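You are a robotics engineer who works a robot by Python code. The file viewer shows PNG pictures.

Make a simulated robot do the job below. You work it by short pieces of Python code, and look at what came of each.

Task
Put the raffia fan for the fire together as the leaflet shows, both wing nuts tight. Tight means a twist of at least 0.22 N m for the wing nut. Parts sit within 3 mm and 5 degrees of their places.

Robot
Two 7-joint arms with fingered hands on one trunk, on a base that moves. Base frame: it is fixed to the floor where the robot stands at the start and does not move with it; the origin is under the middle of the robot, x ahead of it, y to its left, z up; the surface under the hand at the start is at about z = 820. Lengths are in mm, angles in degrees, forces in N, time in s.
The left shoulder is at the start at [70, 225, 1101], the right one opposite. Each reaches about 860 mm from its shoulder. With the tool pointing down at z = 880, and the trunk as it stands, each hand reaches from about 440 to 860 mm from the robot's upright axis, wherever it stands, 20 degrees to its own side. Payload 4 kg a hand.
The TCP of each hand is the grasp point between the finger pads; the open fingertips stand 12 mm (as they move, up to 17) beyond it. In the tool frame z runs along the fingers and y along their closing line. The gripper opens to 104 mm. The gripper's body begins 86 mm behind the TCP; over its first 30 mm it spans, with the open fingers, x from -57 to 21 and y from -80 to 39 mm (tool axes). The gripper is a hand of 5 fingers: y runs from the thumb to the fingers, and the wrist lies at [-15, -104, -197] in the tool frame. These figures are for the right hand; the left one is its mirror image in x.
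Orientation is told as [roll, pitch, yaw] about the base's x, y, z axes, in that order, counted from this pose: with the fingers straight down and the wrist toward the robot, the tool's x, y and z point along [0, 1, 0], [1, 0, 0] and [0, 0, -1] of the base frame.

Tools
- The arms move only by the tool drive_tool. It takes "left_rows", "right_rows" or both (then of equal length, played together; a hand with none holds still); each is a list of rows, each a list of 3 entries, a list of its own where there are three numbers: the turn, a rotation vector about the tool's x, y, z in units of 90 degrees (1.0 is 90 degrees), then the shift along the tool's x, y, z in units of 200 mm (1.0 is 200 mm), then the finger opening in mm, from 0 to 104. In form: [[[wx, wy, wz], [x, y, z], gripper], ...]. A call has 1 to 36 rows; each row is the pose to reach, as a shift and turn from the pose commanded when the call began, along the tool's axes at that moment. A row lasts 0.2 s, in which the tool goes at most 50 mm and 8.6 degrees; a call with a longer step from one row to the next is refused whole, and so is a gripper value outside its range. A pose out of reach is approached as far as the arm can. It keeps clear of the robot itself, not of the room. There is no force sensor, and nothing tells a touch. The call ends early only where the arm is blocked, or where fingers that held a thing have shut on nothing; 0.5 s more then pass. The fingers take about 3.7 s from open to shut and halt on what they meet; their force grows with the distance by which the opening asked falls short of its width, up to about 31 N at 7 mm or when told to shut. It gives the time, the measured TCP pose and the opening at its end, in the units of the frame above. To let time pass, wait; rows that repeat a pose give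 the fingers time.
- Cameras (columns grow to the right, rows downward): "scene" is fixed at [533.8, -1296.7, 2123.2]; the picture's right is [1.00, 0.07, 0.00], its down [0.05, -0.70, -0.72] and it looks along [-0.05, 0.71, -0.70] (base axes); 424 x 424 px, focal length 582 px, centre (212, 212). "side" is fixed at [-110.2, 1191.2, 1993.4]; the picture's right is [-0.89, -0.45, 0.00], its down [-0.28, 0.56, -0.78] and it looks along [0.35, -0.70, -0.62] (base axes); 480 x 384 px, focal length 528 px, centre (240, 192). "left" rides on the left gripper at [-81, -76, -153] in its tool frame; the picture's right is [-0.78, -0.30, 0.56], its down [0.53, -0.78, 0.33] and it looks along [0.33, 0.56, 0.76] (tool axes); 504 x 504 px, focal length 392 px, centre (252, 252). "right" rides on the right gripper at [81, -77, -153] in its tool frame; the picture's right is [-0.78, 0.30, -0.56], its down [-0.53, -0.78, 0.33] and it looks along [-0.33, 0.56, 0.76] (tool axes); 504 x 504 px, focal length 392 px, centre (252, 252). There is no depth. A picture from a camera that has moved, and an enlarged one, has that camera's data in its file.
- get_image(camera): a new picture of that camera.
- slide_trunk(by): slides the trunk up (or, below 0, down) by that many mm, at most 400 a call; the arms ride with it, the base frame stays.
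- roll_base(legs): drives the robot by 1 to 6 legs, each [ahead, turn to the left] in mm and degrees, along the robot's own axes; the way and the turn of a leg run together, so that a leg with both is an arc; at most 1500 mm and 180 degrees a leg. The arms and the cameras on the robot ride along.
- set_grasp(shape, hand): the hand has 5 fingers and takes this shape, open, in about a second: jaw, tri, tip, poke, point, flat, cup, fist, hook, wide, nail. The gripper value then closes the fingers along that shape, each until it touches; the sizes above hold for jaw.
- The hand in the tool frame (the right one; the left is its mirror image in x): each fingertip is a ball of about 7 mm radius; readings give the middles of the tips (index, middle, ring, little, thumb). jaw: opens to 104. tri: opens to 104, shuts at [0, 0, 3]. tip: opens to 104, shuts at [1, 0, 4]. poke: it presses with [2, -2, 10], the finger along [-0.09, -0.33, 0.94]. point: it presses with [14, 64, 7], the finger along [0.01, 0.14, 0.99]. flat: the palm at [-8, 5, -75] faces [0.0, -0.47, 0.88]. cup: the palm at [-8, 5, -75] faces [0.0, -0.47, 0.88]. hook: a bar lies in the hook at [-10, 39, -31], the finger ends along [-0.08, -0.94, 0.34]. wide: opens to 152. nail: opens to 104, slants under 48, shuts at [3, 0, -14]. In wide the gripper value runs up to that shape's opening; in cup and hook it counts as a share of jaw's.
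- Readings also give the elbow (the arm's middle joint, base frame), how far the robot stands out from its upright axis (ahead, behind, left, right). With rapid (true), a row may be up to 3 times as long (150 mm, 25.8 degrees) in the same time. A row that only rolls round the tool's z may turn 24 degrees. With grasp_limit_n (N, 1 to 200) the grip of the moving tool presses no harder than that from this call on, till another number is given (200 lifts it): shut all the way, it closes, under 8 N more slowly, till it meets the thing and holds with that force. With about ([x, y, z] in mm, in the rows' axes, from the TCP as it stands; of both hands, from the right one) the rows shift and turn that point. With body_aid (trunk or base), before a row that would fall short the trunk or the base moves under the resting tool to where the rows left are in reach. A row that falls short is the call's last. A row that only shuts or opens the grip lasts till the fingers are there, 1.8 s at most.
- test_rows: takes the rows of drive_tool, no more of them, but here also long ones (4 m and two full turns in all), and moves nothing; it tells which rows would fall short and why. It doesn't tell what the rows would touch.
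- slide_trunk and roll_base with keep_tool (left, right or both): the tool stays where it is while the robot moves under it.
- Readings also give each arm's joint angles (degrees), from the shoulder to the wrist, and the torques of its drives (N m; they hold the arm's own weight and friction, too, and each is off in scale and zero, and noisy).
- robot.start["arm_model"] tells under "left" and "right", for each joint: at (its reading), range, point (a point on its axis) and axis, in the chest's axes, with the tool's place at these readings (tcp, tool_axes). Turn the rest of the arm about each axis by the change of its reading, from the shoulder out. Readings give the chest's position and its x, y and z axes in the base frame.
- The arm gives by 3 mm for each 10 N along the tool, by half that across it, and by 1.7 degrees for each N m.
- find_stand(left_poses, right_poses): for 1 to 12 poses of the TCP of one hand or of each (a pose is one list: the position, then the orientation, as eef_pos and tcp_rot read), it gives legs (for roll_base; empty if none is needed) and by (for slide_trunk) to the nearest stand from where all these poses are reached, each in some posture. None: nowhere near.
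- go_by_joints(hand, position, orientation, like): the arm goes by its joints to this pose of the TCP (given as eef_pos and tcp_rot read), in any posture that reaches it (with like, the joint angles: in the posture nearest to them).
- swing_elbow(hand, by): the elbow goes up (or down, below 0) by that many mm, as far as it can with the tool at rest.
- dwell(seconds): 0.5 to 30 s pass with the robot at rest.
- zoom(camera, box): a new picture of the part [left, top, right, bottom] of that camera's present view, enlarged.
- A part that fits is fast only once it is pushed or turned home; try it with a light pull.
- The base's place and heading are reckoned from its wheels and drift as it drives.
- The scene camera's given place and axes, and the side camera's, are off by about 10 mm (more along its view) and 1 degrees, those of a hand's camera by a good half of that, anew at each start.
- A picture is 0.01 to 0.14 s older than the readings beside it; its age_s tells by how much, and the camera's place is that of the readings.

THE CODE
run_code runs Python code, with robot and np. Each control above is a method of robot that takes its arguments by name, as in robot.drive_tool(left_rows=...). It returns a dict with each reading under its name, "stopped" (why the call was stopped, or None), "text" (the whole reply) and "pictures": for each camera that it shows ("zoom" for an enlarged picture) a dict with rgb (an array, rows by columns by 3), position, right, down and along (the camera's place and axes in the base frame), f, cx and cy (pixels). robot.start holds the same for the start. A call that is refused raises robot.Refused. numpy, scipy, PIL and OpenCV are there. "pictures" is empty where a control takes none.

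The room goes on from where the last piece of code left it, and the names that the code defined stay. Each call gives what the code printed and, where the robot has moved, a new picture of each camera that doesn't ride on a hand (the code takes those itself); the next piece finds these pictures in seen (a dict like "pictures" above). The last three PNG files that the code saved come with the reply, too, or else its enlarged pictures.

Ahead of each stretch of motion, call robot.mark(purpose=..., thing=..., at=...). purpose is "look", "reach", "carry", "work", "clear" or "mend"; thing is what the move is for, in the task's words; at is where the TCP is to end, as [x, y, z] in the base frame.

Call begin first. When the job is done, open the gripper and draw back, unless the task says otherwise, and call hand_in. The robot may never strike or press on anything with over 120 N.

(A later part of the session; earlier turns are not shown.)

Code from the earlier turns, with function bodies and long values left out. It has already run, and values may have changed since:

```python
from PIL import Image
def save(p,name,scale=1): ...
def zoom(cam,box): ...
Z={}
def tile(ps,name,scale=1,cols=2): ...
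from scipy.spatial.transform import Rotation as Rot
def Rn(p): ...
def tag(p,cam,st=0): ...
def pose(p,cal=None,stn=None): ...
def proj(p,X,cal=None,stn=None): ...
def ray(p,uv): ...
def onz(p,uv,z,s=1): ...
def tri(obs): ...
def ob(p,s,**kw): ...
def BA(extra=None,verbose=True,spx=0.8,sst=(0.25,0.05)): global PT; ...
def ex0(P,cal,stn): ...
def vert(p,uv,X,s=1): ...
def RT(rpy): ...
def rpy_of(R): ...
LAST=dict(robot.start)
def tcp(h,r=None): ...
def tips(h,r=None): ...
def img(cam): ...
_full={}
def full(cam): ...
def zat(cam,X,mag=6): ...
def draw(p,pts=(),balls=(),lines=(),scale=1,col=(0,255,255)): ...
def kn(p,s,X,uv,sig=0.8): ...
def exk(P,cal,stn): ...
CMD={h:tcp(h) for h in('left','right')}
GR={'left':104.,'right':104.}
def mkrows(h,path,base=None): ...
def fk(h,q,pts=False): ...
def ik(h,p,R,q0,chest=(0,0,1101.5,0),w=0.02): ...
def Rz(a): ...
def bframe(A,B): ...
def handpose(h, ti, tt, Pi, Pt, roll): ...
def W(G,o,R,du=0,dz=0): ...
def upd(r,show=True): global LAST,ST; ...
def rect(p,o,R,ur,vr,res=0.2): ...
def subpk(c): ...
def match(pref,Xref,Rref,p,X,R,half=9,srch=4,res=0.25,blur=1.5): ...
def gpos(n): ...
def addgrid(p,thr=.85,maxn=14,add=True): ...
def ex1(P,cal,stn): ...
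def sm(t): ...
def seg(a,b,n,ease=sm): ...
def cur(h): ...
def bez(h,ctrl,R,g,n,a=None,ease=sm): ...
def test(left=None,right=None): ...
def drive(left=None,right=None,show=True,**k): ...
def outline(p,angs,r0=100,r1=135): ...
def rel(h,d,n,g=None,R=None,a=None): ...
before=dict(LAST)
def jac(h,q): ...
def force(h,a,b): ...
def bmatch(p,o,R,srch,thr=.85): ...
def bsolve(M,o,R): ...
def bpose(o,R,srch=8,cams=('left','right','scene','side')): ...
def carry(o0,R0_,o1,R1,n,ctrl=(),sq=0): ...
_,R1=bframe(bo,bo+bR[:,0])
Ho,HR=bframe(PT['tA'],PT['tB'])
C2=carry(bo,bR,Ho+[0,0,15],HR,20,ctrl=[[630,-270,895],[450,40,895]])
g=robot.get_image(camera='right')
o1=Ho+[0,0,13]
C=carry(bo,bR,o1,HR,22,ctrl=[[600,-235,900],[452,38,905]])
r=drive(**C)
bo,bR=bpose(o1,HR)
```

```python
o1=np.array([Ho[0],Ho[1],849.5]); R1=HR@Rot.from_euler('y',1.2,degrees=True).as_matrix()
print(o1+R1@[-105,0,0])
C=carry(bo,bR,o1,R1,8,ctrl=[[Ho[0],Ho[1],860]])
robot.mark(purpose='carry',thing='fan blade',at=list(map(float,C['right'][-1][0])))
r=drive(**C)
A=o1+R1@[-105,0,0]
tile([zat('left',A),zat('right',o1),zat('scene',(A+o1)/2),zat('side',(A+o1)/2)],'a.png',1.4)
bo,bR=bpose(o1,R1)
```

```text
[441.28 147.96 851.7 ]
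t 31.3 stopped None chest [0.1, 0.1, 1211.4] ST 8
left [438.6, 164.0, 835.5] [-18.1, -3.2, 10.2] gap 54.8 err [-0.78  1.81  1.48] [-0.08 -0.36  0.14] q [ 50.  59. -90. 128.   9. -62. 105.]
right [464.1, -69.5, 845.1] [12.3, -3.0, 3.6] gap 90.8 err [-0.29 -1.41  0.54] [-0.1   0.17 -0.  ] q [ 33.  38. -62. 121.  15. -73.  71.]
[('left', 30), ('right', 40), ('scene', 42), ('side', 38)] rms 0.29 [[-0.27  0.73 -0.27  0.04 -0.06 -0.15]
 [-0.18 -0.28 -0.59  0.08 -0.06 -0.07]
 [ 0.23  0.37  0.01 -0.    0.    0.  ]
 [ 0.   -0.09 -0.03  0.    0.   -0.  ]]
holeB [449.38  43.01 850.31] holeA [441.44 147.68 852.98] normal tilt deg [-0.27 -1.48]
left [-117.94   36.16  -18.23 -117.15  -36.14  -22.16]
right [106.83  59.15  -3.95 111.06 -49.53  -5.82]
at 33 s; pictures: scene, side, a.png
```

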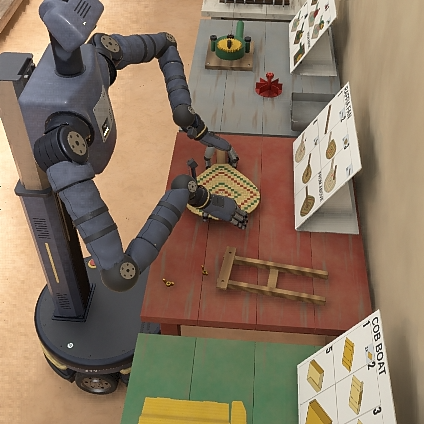

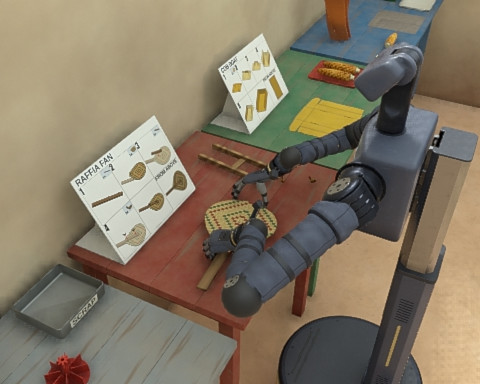

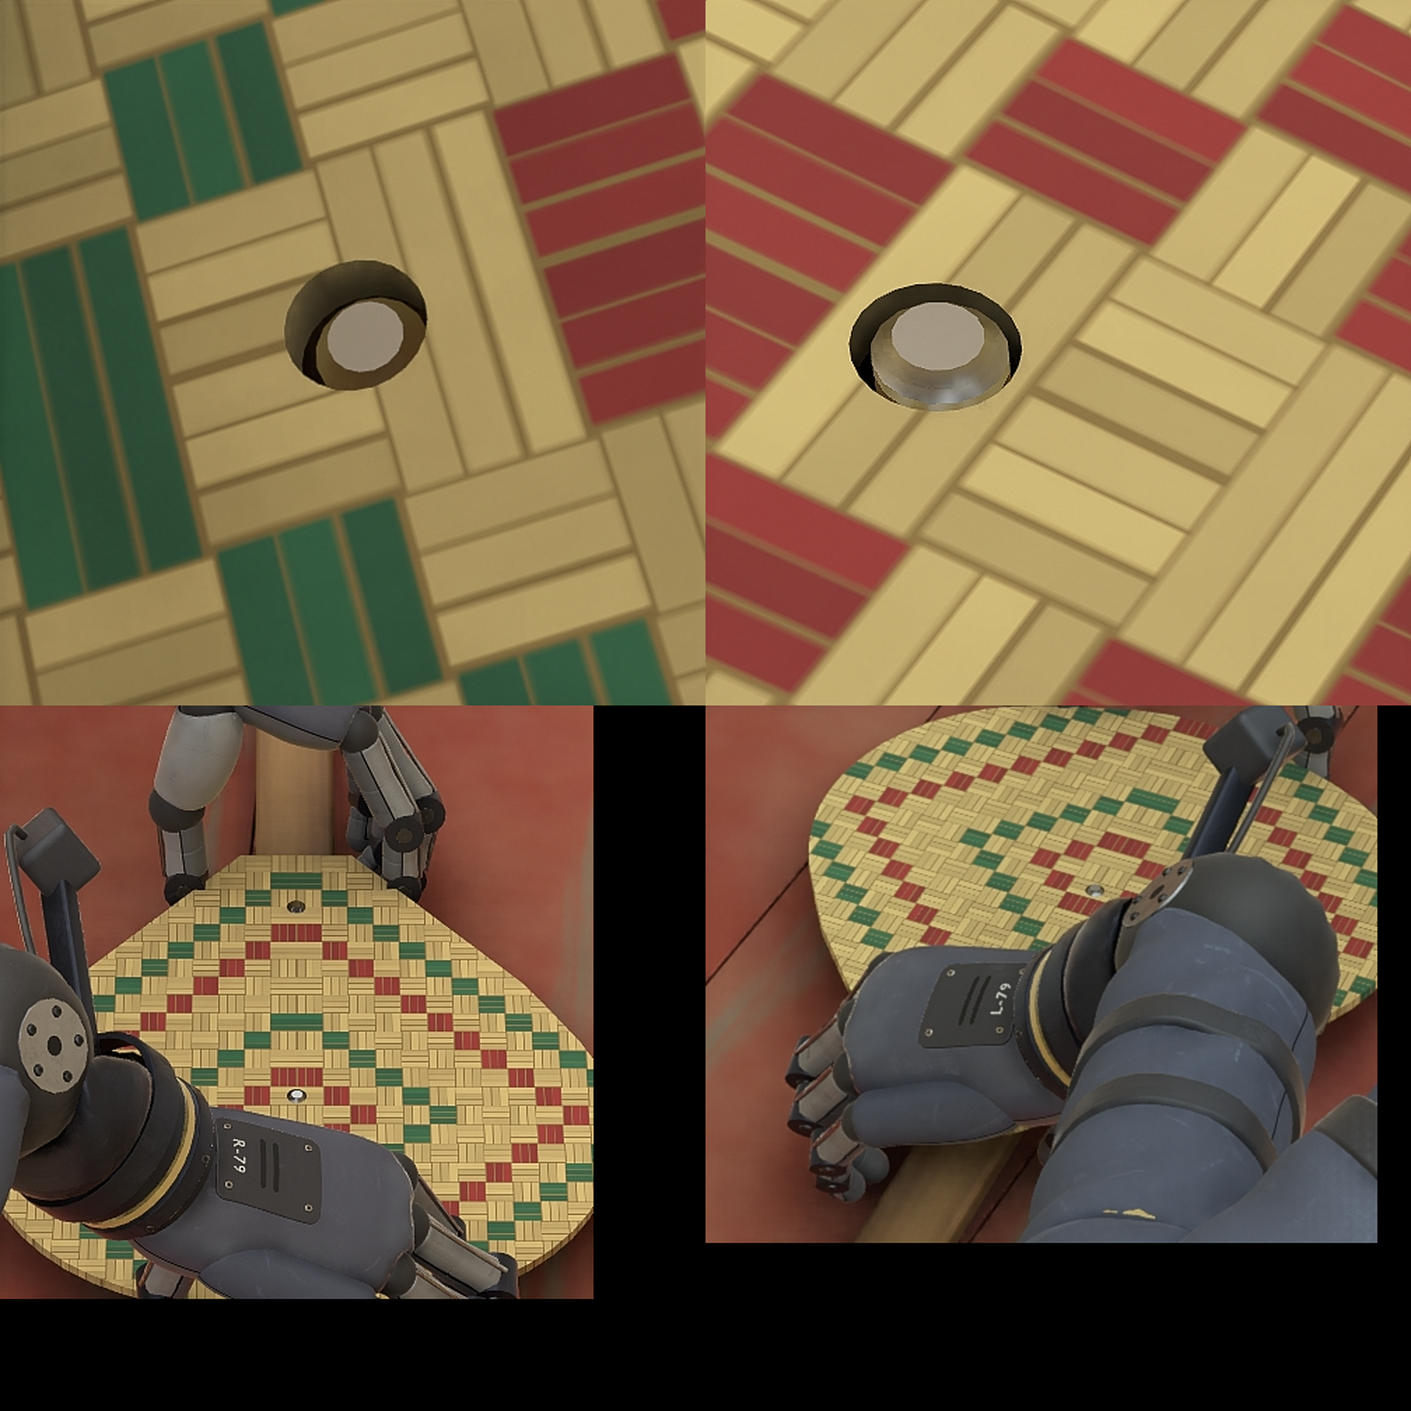

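```python
PL=rel('left',[0,0,-1.5],3); PR=rel('right',[0,0,-7],3)
PL+=rel('left',HR@[-9,0,0],7,g=96,a=PL[-1]); PR+=rel('right',HR@[9,0,0],7,a=PR[-1])
PL+=bez('left',[PL[-1][0]+HR@[-22,0,0],PL[-1][0]+HR@[-30,0,35]],PL[-1][1],96,6,a=PL[-1]); PR+=bez('right',[PR[-1][0]+HR@[18,0,0],PR[-1][0]+HR@[25,0,40]],PR[-1][1],104,6,a=PR[-1])
robot.mark(purpose='clear',thing='fan blade',at=list(map(float,PR[-1][0])))
r=drive(PL,PR)
print(r['left_fingertips'],r['right_fingertips'])
o1=Ho+[0,0,-16]
tile([full('left'),full('right'),zat('scene',o1+[0,50,0],4),zat('side',o1+[0,50,0],4)],'a.png',1.4)
bo,bR=bpose(o1,HR)
```

```text
t 38.0 stopped None chest [0.3, 0.1, 1211.4] ST 9
left [437.6, 202.5, 867.8] [-18.1, -2.9, 10.1] gap 95.0 err [1.   1.41 0.28] [-0.14 -0.06  0.04] q [ 53.  69. -87. 133.  15. -57. 101.]
right [467.3, -102.2, 876.1] [12.4, -3.0, 3.6] gap 102.0 err [ 0.48 -0.2  -1.46] [0.   0.18 0.  ] q [ 35.  44. -58. 126.  22. -73.  69.]
[[-5.9, 54.5, 4.5], [11.1, 54.7, 4.3], [28.5, 55.4, 0.3], [43.4, 53.8, -16.8], [0.3, -55.5, 2.7]] [[6.2, 57.6, 3.6], [-10.6, 58.6, 4.5], [-27.8, 58.9, -0.1], [-42.8, 56.5, -19.0], [0.2, -60.5, 2.0]]
[('left', 19), ('right', 28), ('scene', 35), ('side', 33)] rms 0.25 [[ 0.27  0.41  0.25 -0.08  0.    0.  ]
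 [-0.31 -0.14 -0.5  -0.01 -0.04  0.06]
 [ 0.16  0.1   0.01 -0.    0.    0.  ]
 [ 0.03 -0.12 -0.07  0.    0.   -0.  ]]
holeB [449.37  46.32 835.49] holeA [441.96 151.06 835.63] normal tilt deg [ 0.02 -0.08]
left [-155.45   54.27   32.43 -150.28  -55.65   26.63]
right [142.98  65.09  41.65 148.27 -52.91  35.73]
at 38 s; pictures: scene, side, a.png
```

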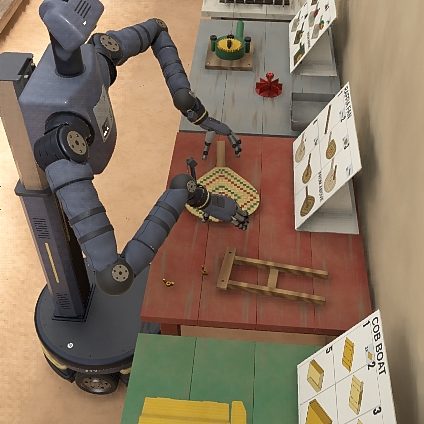

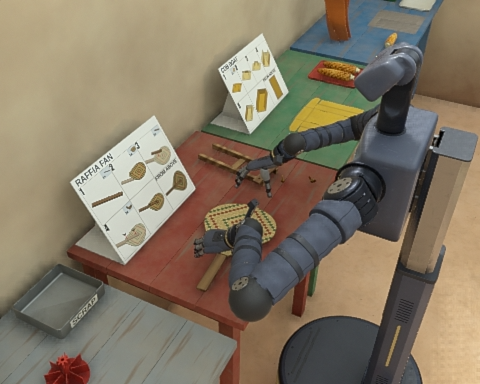

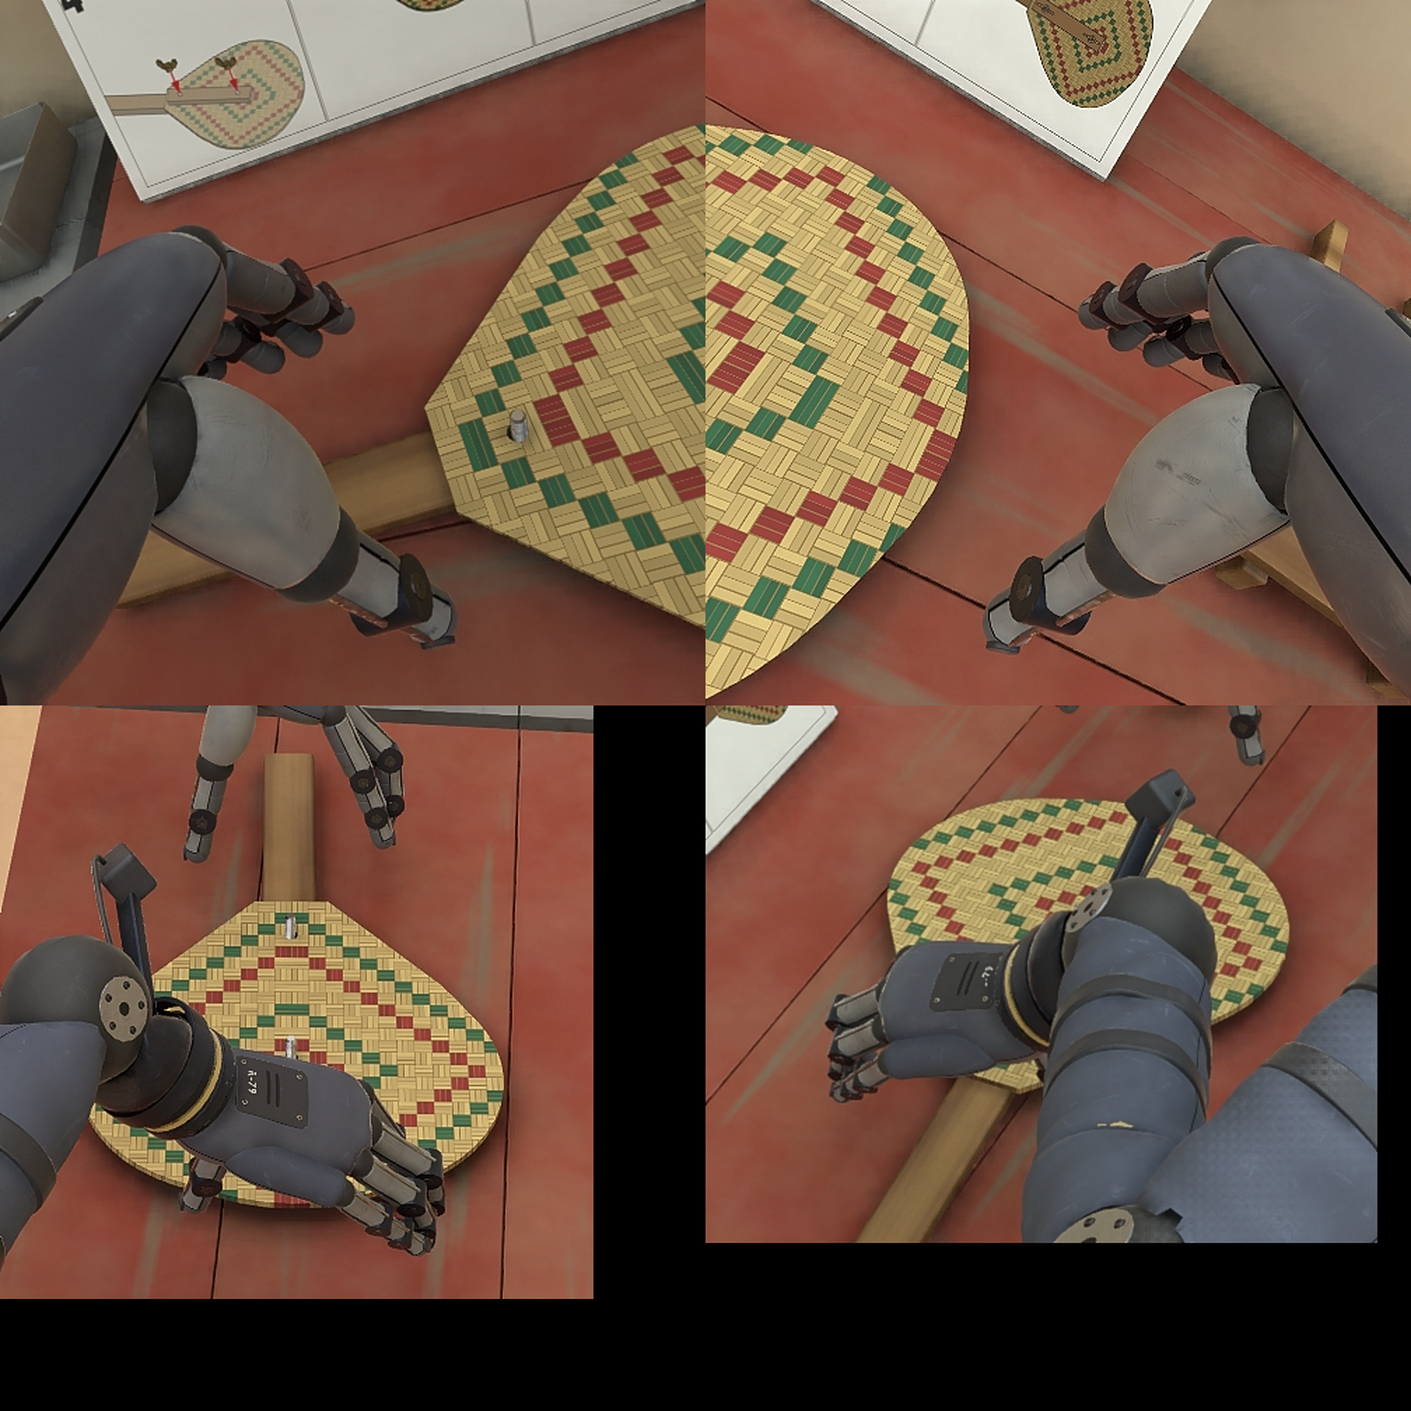

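```python
hB=bo.copy(); hA=bo+bR@[-105,0,0]; _,HR=bframe(hA,hB)
So,SR=bframe(PT['sA'],PT['sB']); Sc=(PT['sA']+PT['sB'])/2
syaw=np.degrees(np.arctan2(SR[1,1],SR[0,1])); hyaw=np.degrees(np.arctan2(HR[1,1],HR[0,1])); print(syaw,hyaw)
pS=Sc+SR@[-5,0,0]
pH=hA+HR@[-155,-2.5,0]; pH[2]=858
PL=bez('left',[[432,260,890],pH],RT([0,0,-80]),0,19); PR=bez('right',[[472,-130,915],pS+[0,0,35]],RT([0,0,syaw]),50,19)
if test(PL,PR):
    robot.mark(purpose='reach',thing='slat',at=list(map(float,pS)))
    r=drive(PL,PR); print(r['left_fingertips'],r['right_fingertips'])
    tile([draw(full('left'),pts=[hA,hB,hA+[0,0,16],hB+[0,0,16]],scale=1.6),draw(full('right'),pts=[PT[k] for k in('sA','sB','c1','c2','c3','c4')],scale=1.6)],'a.png')
    Z['s3']=zat('scene',(hA+hB)/2); Z['d3']=zat('side',(hA+hB)/2); Z['l3']=zat('left',(hA+hB)/2+[0,10,8],4); Z['r3']=zat('right',PT['sA']+[0,8,0],3)
    tile([draw(Z[k],pts=[hA+[0,0,16],hB+[0,0,16]],scale=1.7) for k in('s3','d3')],'b.png')
    tile([draw(Z[k],pts=[hA+[0,0,16],hB+[0,0,16],PT['sA'],PT['c1'],PT['c2']],scale=1.6) for k in('l3','r3')],'c.png')
```

```text
-7.953343468369923 4.046550851596115
every row is in reach
t 42.3 stopped None chest [-0.1, 0.0, 1212.0] ST 10
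left [426.9, 305.4, 856.6] [-0.1, 0.0, -79.8] gap 0.3 err [-1.62 -0.09 -1.4 ] [-0.02  0.1   0.2 ] q [ 73.  75. -98. 103. 118. -48. -71.]
right [484.4, -251.9, 883.6] [0.0, -0.2, -8.0] gap 48.6 err [-0.73 -0.57 -0.77] [-0.03 -0.2  -0.05] q [ 37.  59. -54. 124.  29. -78.  67.]
[[-5.8, 4.8, 4.2], [10.6, 6.7, 3.9], [27.8, 4.6, -0.1], [42.7, 6.0, -12.0], [0.2, -6.3, 2.7]] [[6.3, 31.9, 4.1], [-11.8, 32.6, 4.1], [-27.2, 33.5, 0.5], [-42.6, 33.7, -12.3], [0.0, -31.4, 3.9]]
at 42 s; pictures: scene, side, a.png, b.png, c.png
```

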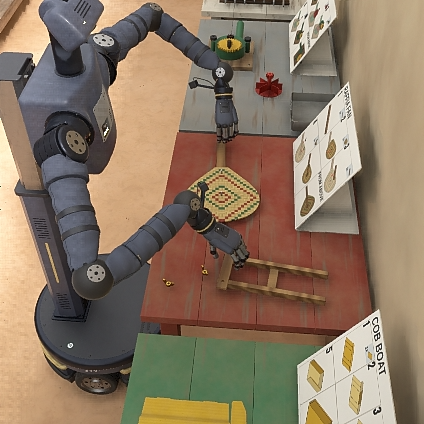

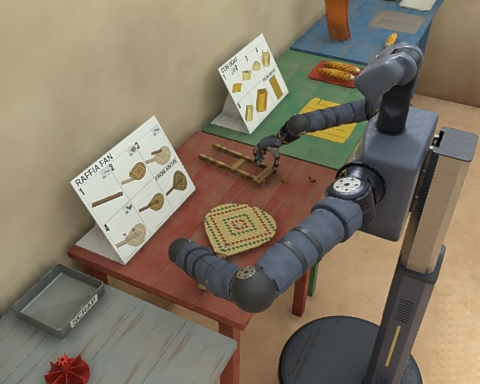

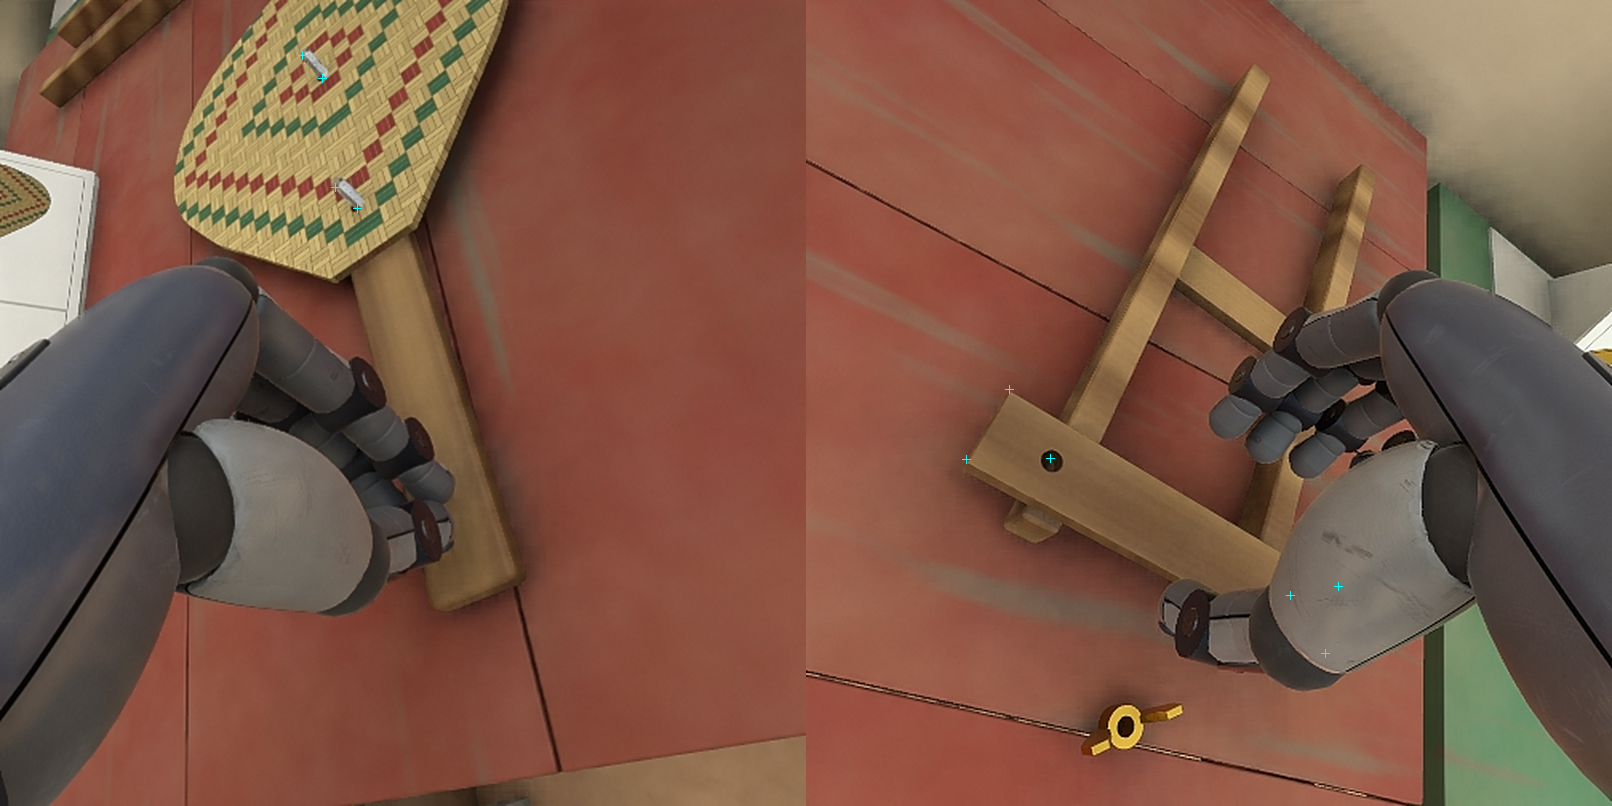

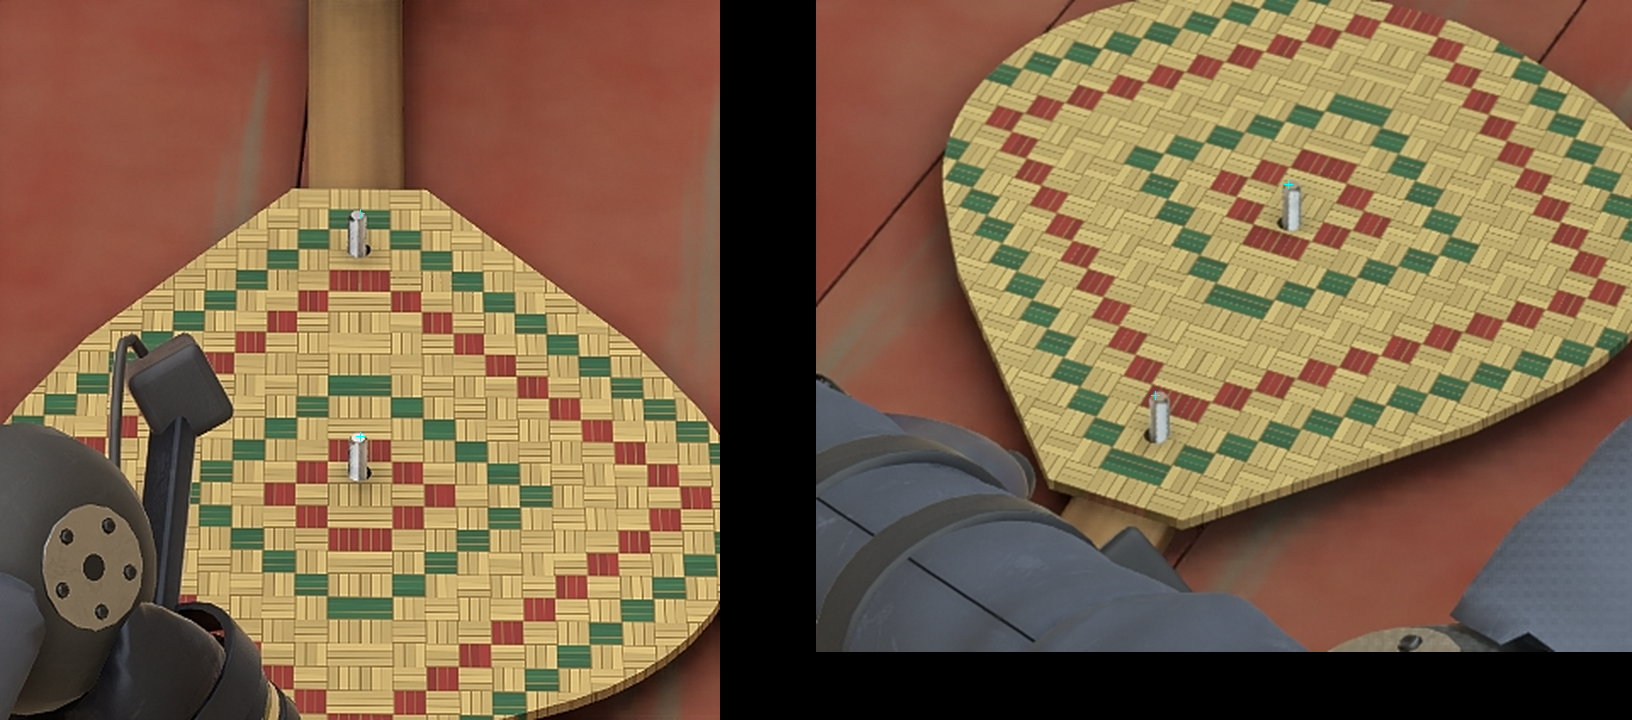

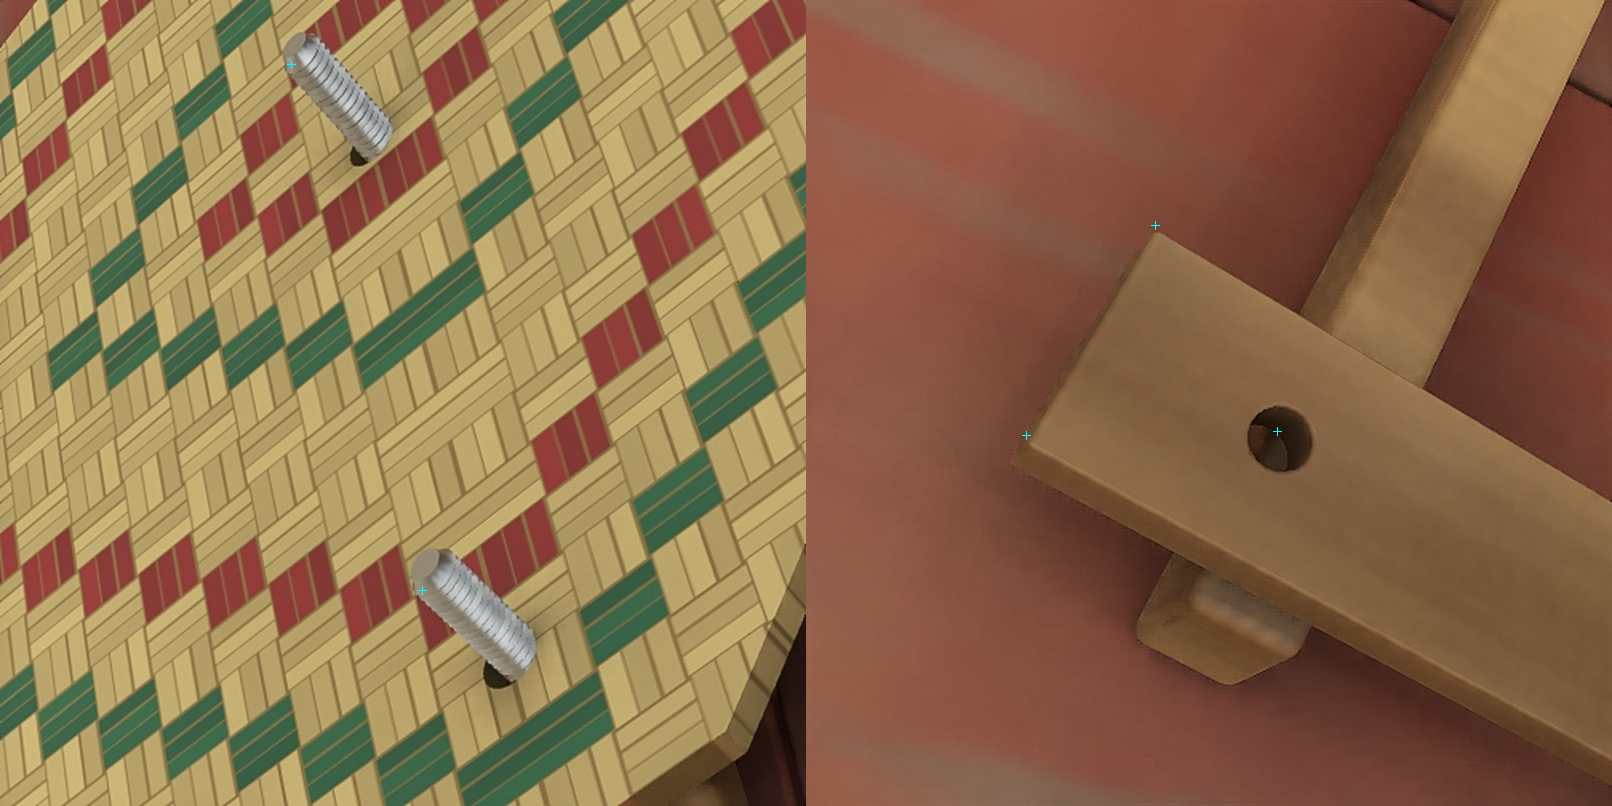

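```python
ob(Z['s3'],1.7,uA=(358,215),uB=(358,438)); ob(Z['d3'],1.7,uA=(344,396),uB=(476,185.5)); ob(Z['l3'],1.6,uA=(426,567),uB=(296,48)); ob(Z['r3'],1.6,sA=(474,438),c1=(351,232),c2=(225,442))
Z['n1b']=zat('right',PT['n1']); save(Z['n1b'],'a.png',2)
pg=pS.copy(); pg[2]=849.3; pH2=pH+[1,0,0]; pH2[2]=840
PR=seg(cur('right'),(pg,CMD['right'][1],42),5); PR+=seg(PR[-1],(pg,CMD['right'][1],21),5); PR+=[PR[-1]]
PL=seg(cur('left'),(pH2,CMD['left'][1],0),7); PL+=[PL[-1]]*4
robot.mark(purpose='reach',thing='slat',at=list(map(float,pg)))
b0=dict(LAST)
r=drive(PL,PR); print(r['left_fingertips'],r['right_fingertips']); print(force('left',b0,r))
Z['s4']=zat('scene',Sc); Z['d4']=zat('side',Sc); Z['r4']=zat('right',PT['sA']+[0,-15,0],2)
tile([draw(Z[k],pts=[PT[n] for n in('sA','sB','c1','c2','c3','c4')],scale=1.5) for k in('s4','d4','r4')]+[draw(full('left'),scale=1.5)],'b.png')
```

```text
t 45.4 stopped None chest [0.1, 0.5, 1212.1] ST 11
left [431.7, 304.6, 843.2] [0.1, -0.3, -79.8] gap 0.3 err [ 2.18 -0.89  3.2 ] [-0.28 -0.15  0.2 ] q [ 71.  74. -98. 101. 118. -46. -73.]
right [485.1, -251.5, 849.4] [0.1, -0.3, -8.0] gap 23.2 err [-0.03 -0.17  0.1 ] [ 0.06 -0.31 -0.05] q [ 33.  57. -56. 121.  24. -74.  68.]
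[[-6.8, 3.0, 4.8], [12.0, 4.1, 3.4], [27.8, 4.6, -0.1], [42.7, 6.0, -12.0], [2.1, 0.6, -1.4]] [[5.9, 20.8, 3.8], [-11.3, 19.9, 4.5], [-27.6, 20.4, 0.6], [-43.1, 17.2, -12.3], [0.3, -18.3, 2.5]]
[ 0.01  0.12 -9.81]
at 45 s; pictures: scene, side, a.png, b.png
```

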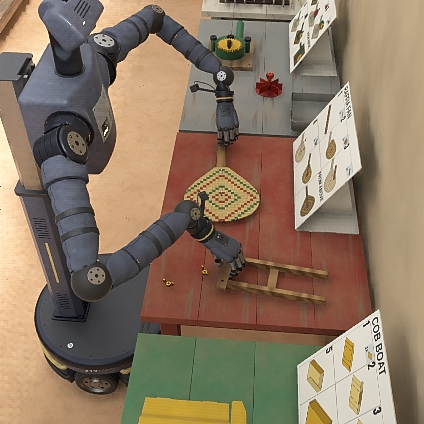

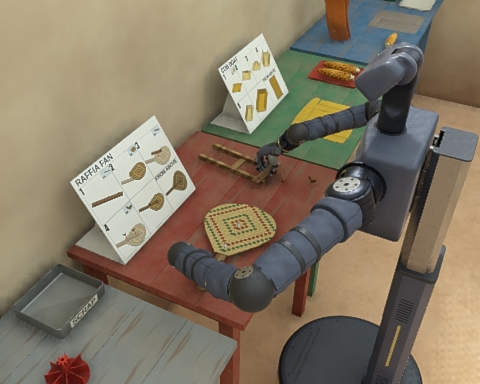

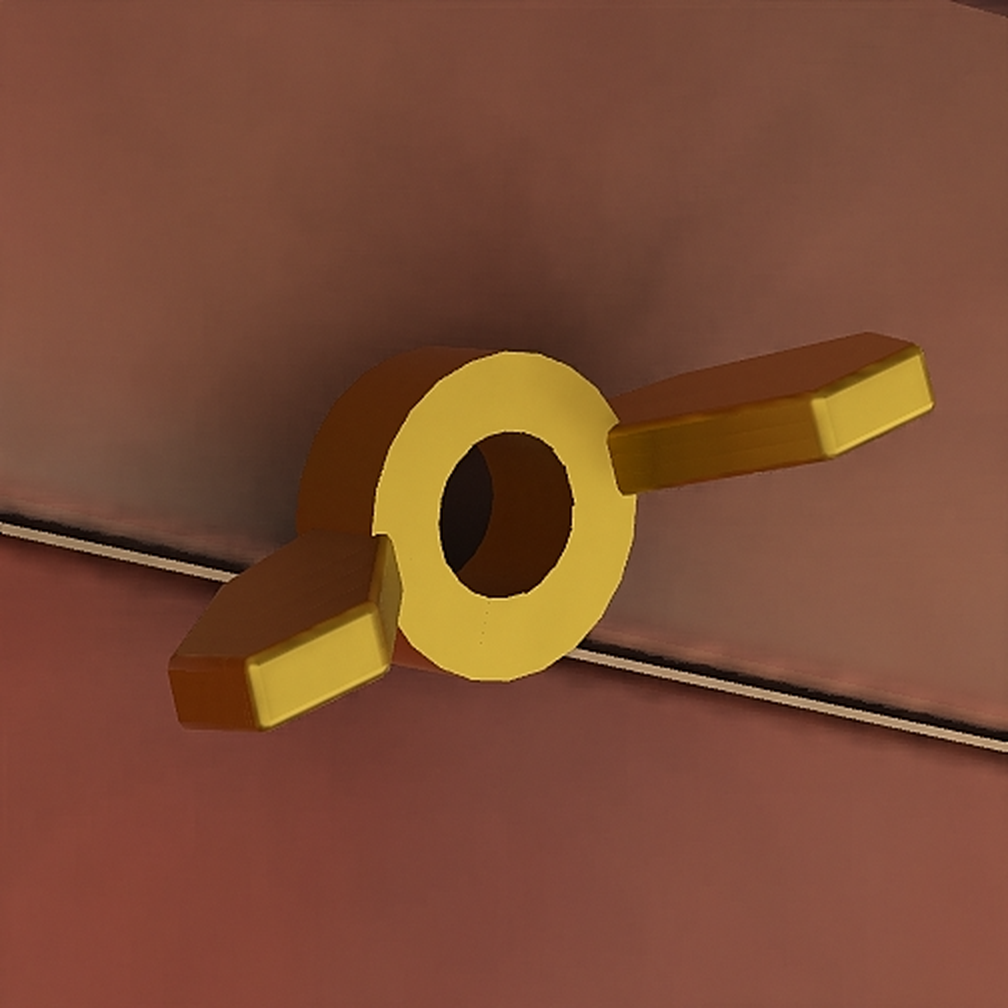

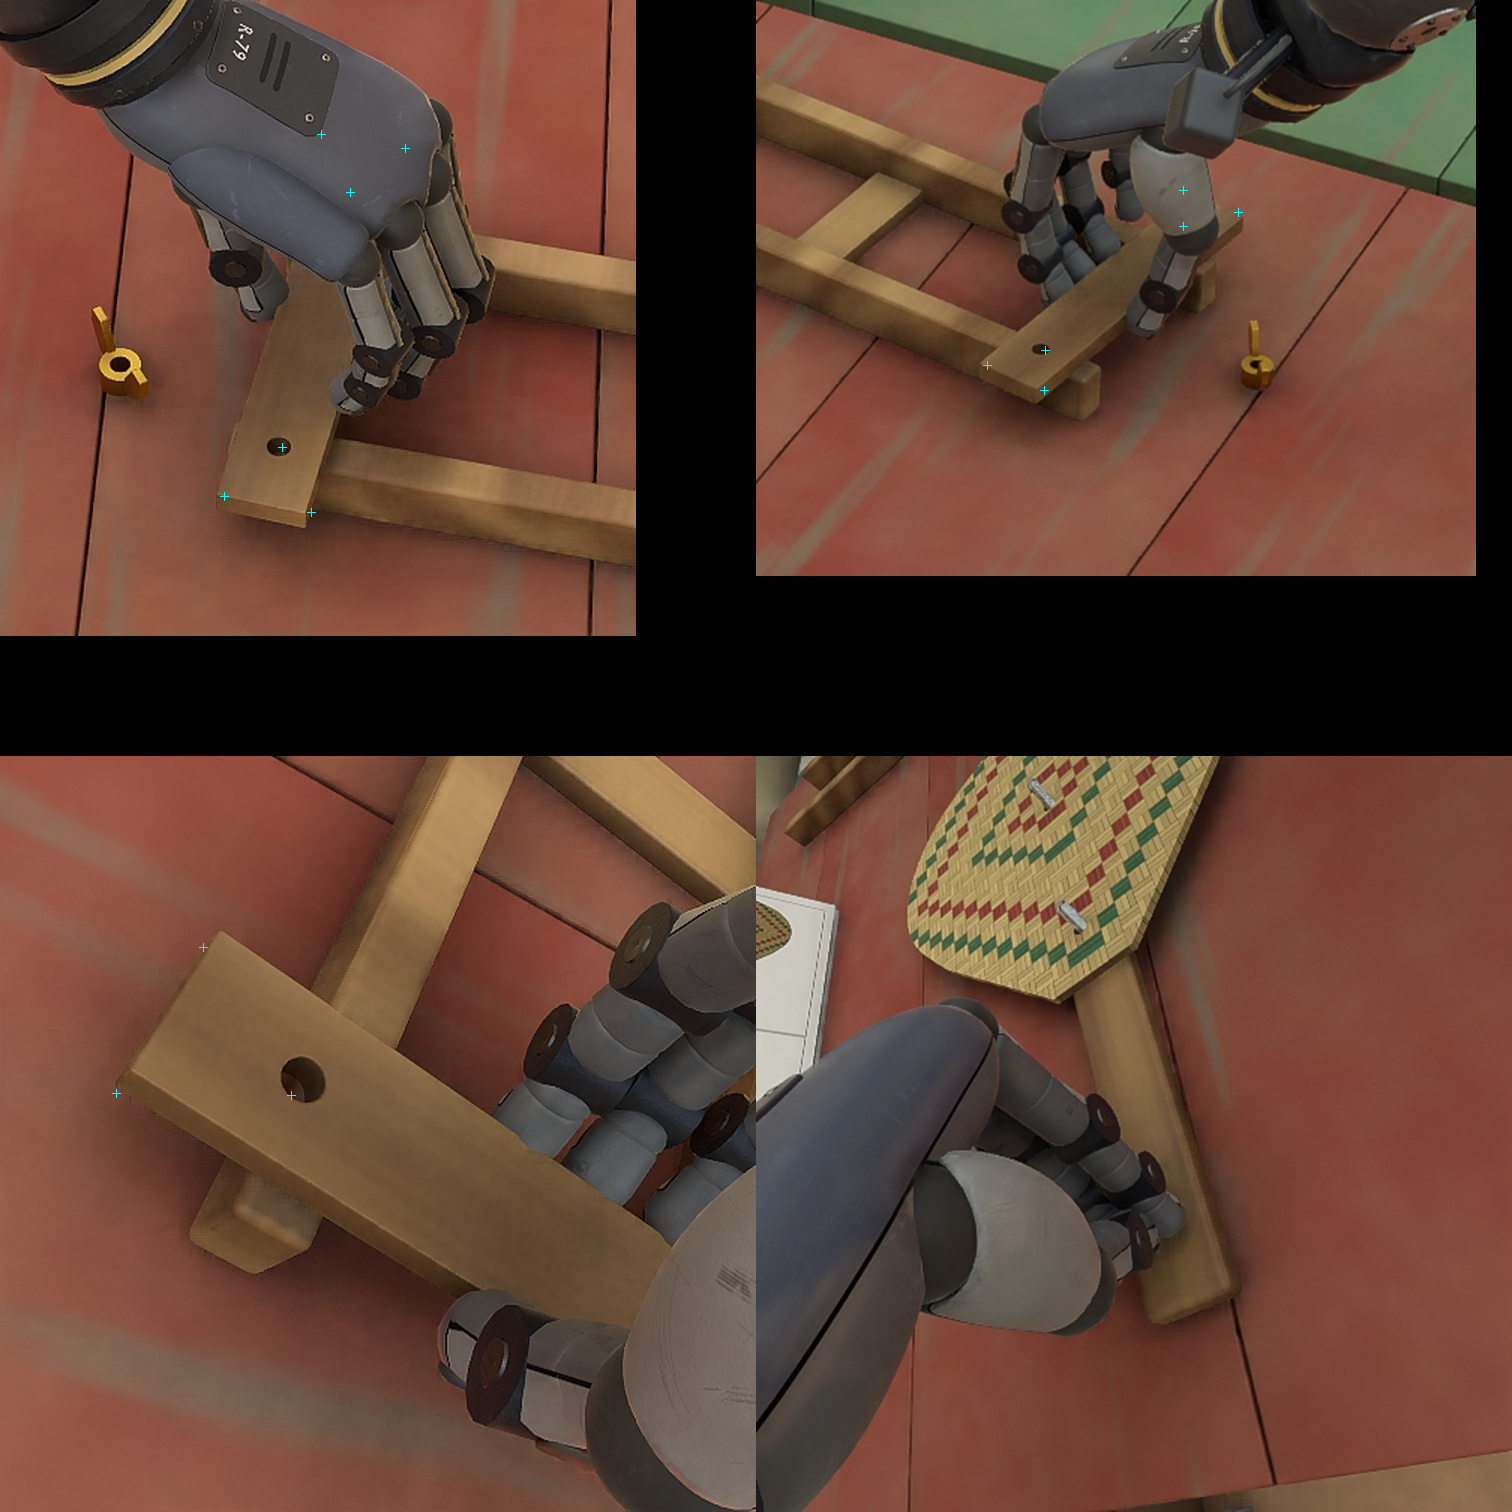

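```python
ob(Z['n1b'],2,n1=(506.5,515))
BA(ex1,sst=(.4,.08))
Z['s5']=zat('scene',(hA+hB)/2); Z['d5']=zat('side',(hA+hB)/2); Z['l5']=zat('left',(hA+hB)/2+[0,10,8],3.5)
tile([draw(Z[k],pts=[PT['uA'],PT['uB']],scale=1.5) for k in('s5','d5','l5')],'a.png')
Ho,HR=bframe(PT['uA'],PT['uB']); hyaw=np.degrees(np.arctan2(HR[1,1],HR[0,1])); Hc=(PT['uA']+PT['uB'])/2
pt=Hc+HR@[-5,0,0]; pt[2]=865
p0=CMD['right'][0]
PR=bez('right',[p0+[0,0,60],pt+[0,0,50],pt],RT([0,0,hyaw+1.7]),21,18)
if test(right=PR):
    robot.mark(purpose='carry',thing='slat',at=list(map(float,pt)))
    r=drive(right=PR); print(r['right_fingertips'])
    A=PT['uA']+[0,0,13.5]; B=PT['uB']+[0,0,13.5]
    Z['s6']=zat('scene',Hc); Z['d6']=zat('side',Hc); Z['r6']=zat('right',A,2.5); Z['l6']=zat('left',A+[0,-20,0],3)
    tile([draw(Z[k],pts=[A,B],scale=1.5) for k in('s6','d6','r6','l6')],'b.png')
```

```text
scene [-5.34  1.11  1.05 -1.09 -0.6  -0.57] +- [2.72 2.98 2.16 0.11 0.09 0.07]
side [ 2.72  3.99 -1.32  0.07  0.42 -0.67] +- [2.4  2.36 2.64 0.08 0.08 0.08]
left [-6.45  3.85  1.1   0.    0.43  0.13] +- [0.62 0.57 0.74 0.11 0.14 0.11]
right [-2.92  0.09 -7.14 -0.48 -0.23  0.45] +- [0.55 0.56 0.61 0.11 0.12 0.09]
bA [ 649.28 -173.56  845.73] +- [0.47 0.38 0.64] [0.1, 0.3, 0.0]
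bB [ 634.93 -277.59  845.72] +- [0.5  0.41 0.64] [0.2, 0.2, 0.1]
bm [ 631.59 -140.65  845.71] +- [0.45 0.4  0.64] [0.1, 1.8, 0.4]
bp [ 675.29 -146.87  845.73] +- [0.47 0.4  0.64] [0.6, 0.3, 0.2]
c1 [ 507.97 -184.46  849.53] +- [0.43 0.39 0.61] [0.3, 0.5, 0.0, 0.1]
c2 [ 480.99 -180.65  849.54] +- [0.42 0.4  0.61] [0.6, 0.1, 0.7, 0.3]
c3 [ 460.67 -328.4   849.5 ] +- [0.49 0.49 0.61] [1.0, 0.4, 0.5, 1.2]
c4 [ 487.35 -332.42  849.55] +- [0.52 0.5  0.61] [0.1, 1.3, 1.1]
n1 [ 422.73 -262.65  828.05] +- [0.46 0.45 0.68] [0.7, 0.2, 0.2, 0.1]
n2 [ 326.16 -311.93  828.05] +- [0.51 0.52 0.68] [0.6, 0.9, 0.2]
sA [ 491.45 -204.44  849.53] +- [0.43 0.39 0.61] [0.4, 0.2, 0.1, 0.2]
sB [ 477.07 -308.45  849.54] +- [0.48 0.44 0.61] [0.1, 0.2, 0.2, 0.3]
tA [440.91 147.69 851.75] +- [0.48 0.57 0.69] [0.1, 0.2, 0.3, 0.1, 0.0, 0.2]
tB [448.48  42.94 851.76] +- [0.49 0.54 0.69] [0.1, 0.3, 0.1]
uA [440.59 149.85 852.11] +- [0.5  0.64 0.71] [0.2, 0.5, 0.1]
uB [448.16  45.63 851.59] +- [0.5  0.63 0.71] [0.2, 0.2, 0.0]
cost 49.86360745208963 453
every row is in reach
t 50.1 stopped None chest [0.4, 0.4, 1211.7] ST 12
left [431.3, 304.0, 843.3] [0.3, -0.2, -79.7] gap 0.3 err [ 1.78 -1.49  3.3 ] [-0.14 -0.33  0.3 ] q [ 71.  74. -98. 101. 118. -46. -72.]
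right [443.9, 102.2, 864.8] [0.0, 0.2, 6.0] gap 24.7 err [-0.11 -0.52 -0.2 ] [-0.02  0.2   0.14] q [ 46.   3. -76. 102.  11. -98.  73.]
[[6.6, 18.9, 4.1], [-10.1, 19.8, 4.2], [-27.6, 20.4, 0.6], [-43.1, 17.2, -12.3], [-0.2, -18.1, 1.6]]
at 50 s; pictures: scene, side, a.png, b.png
```

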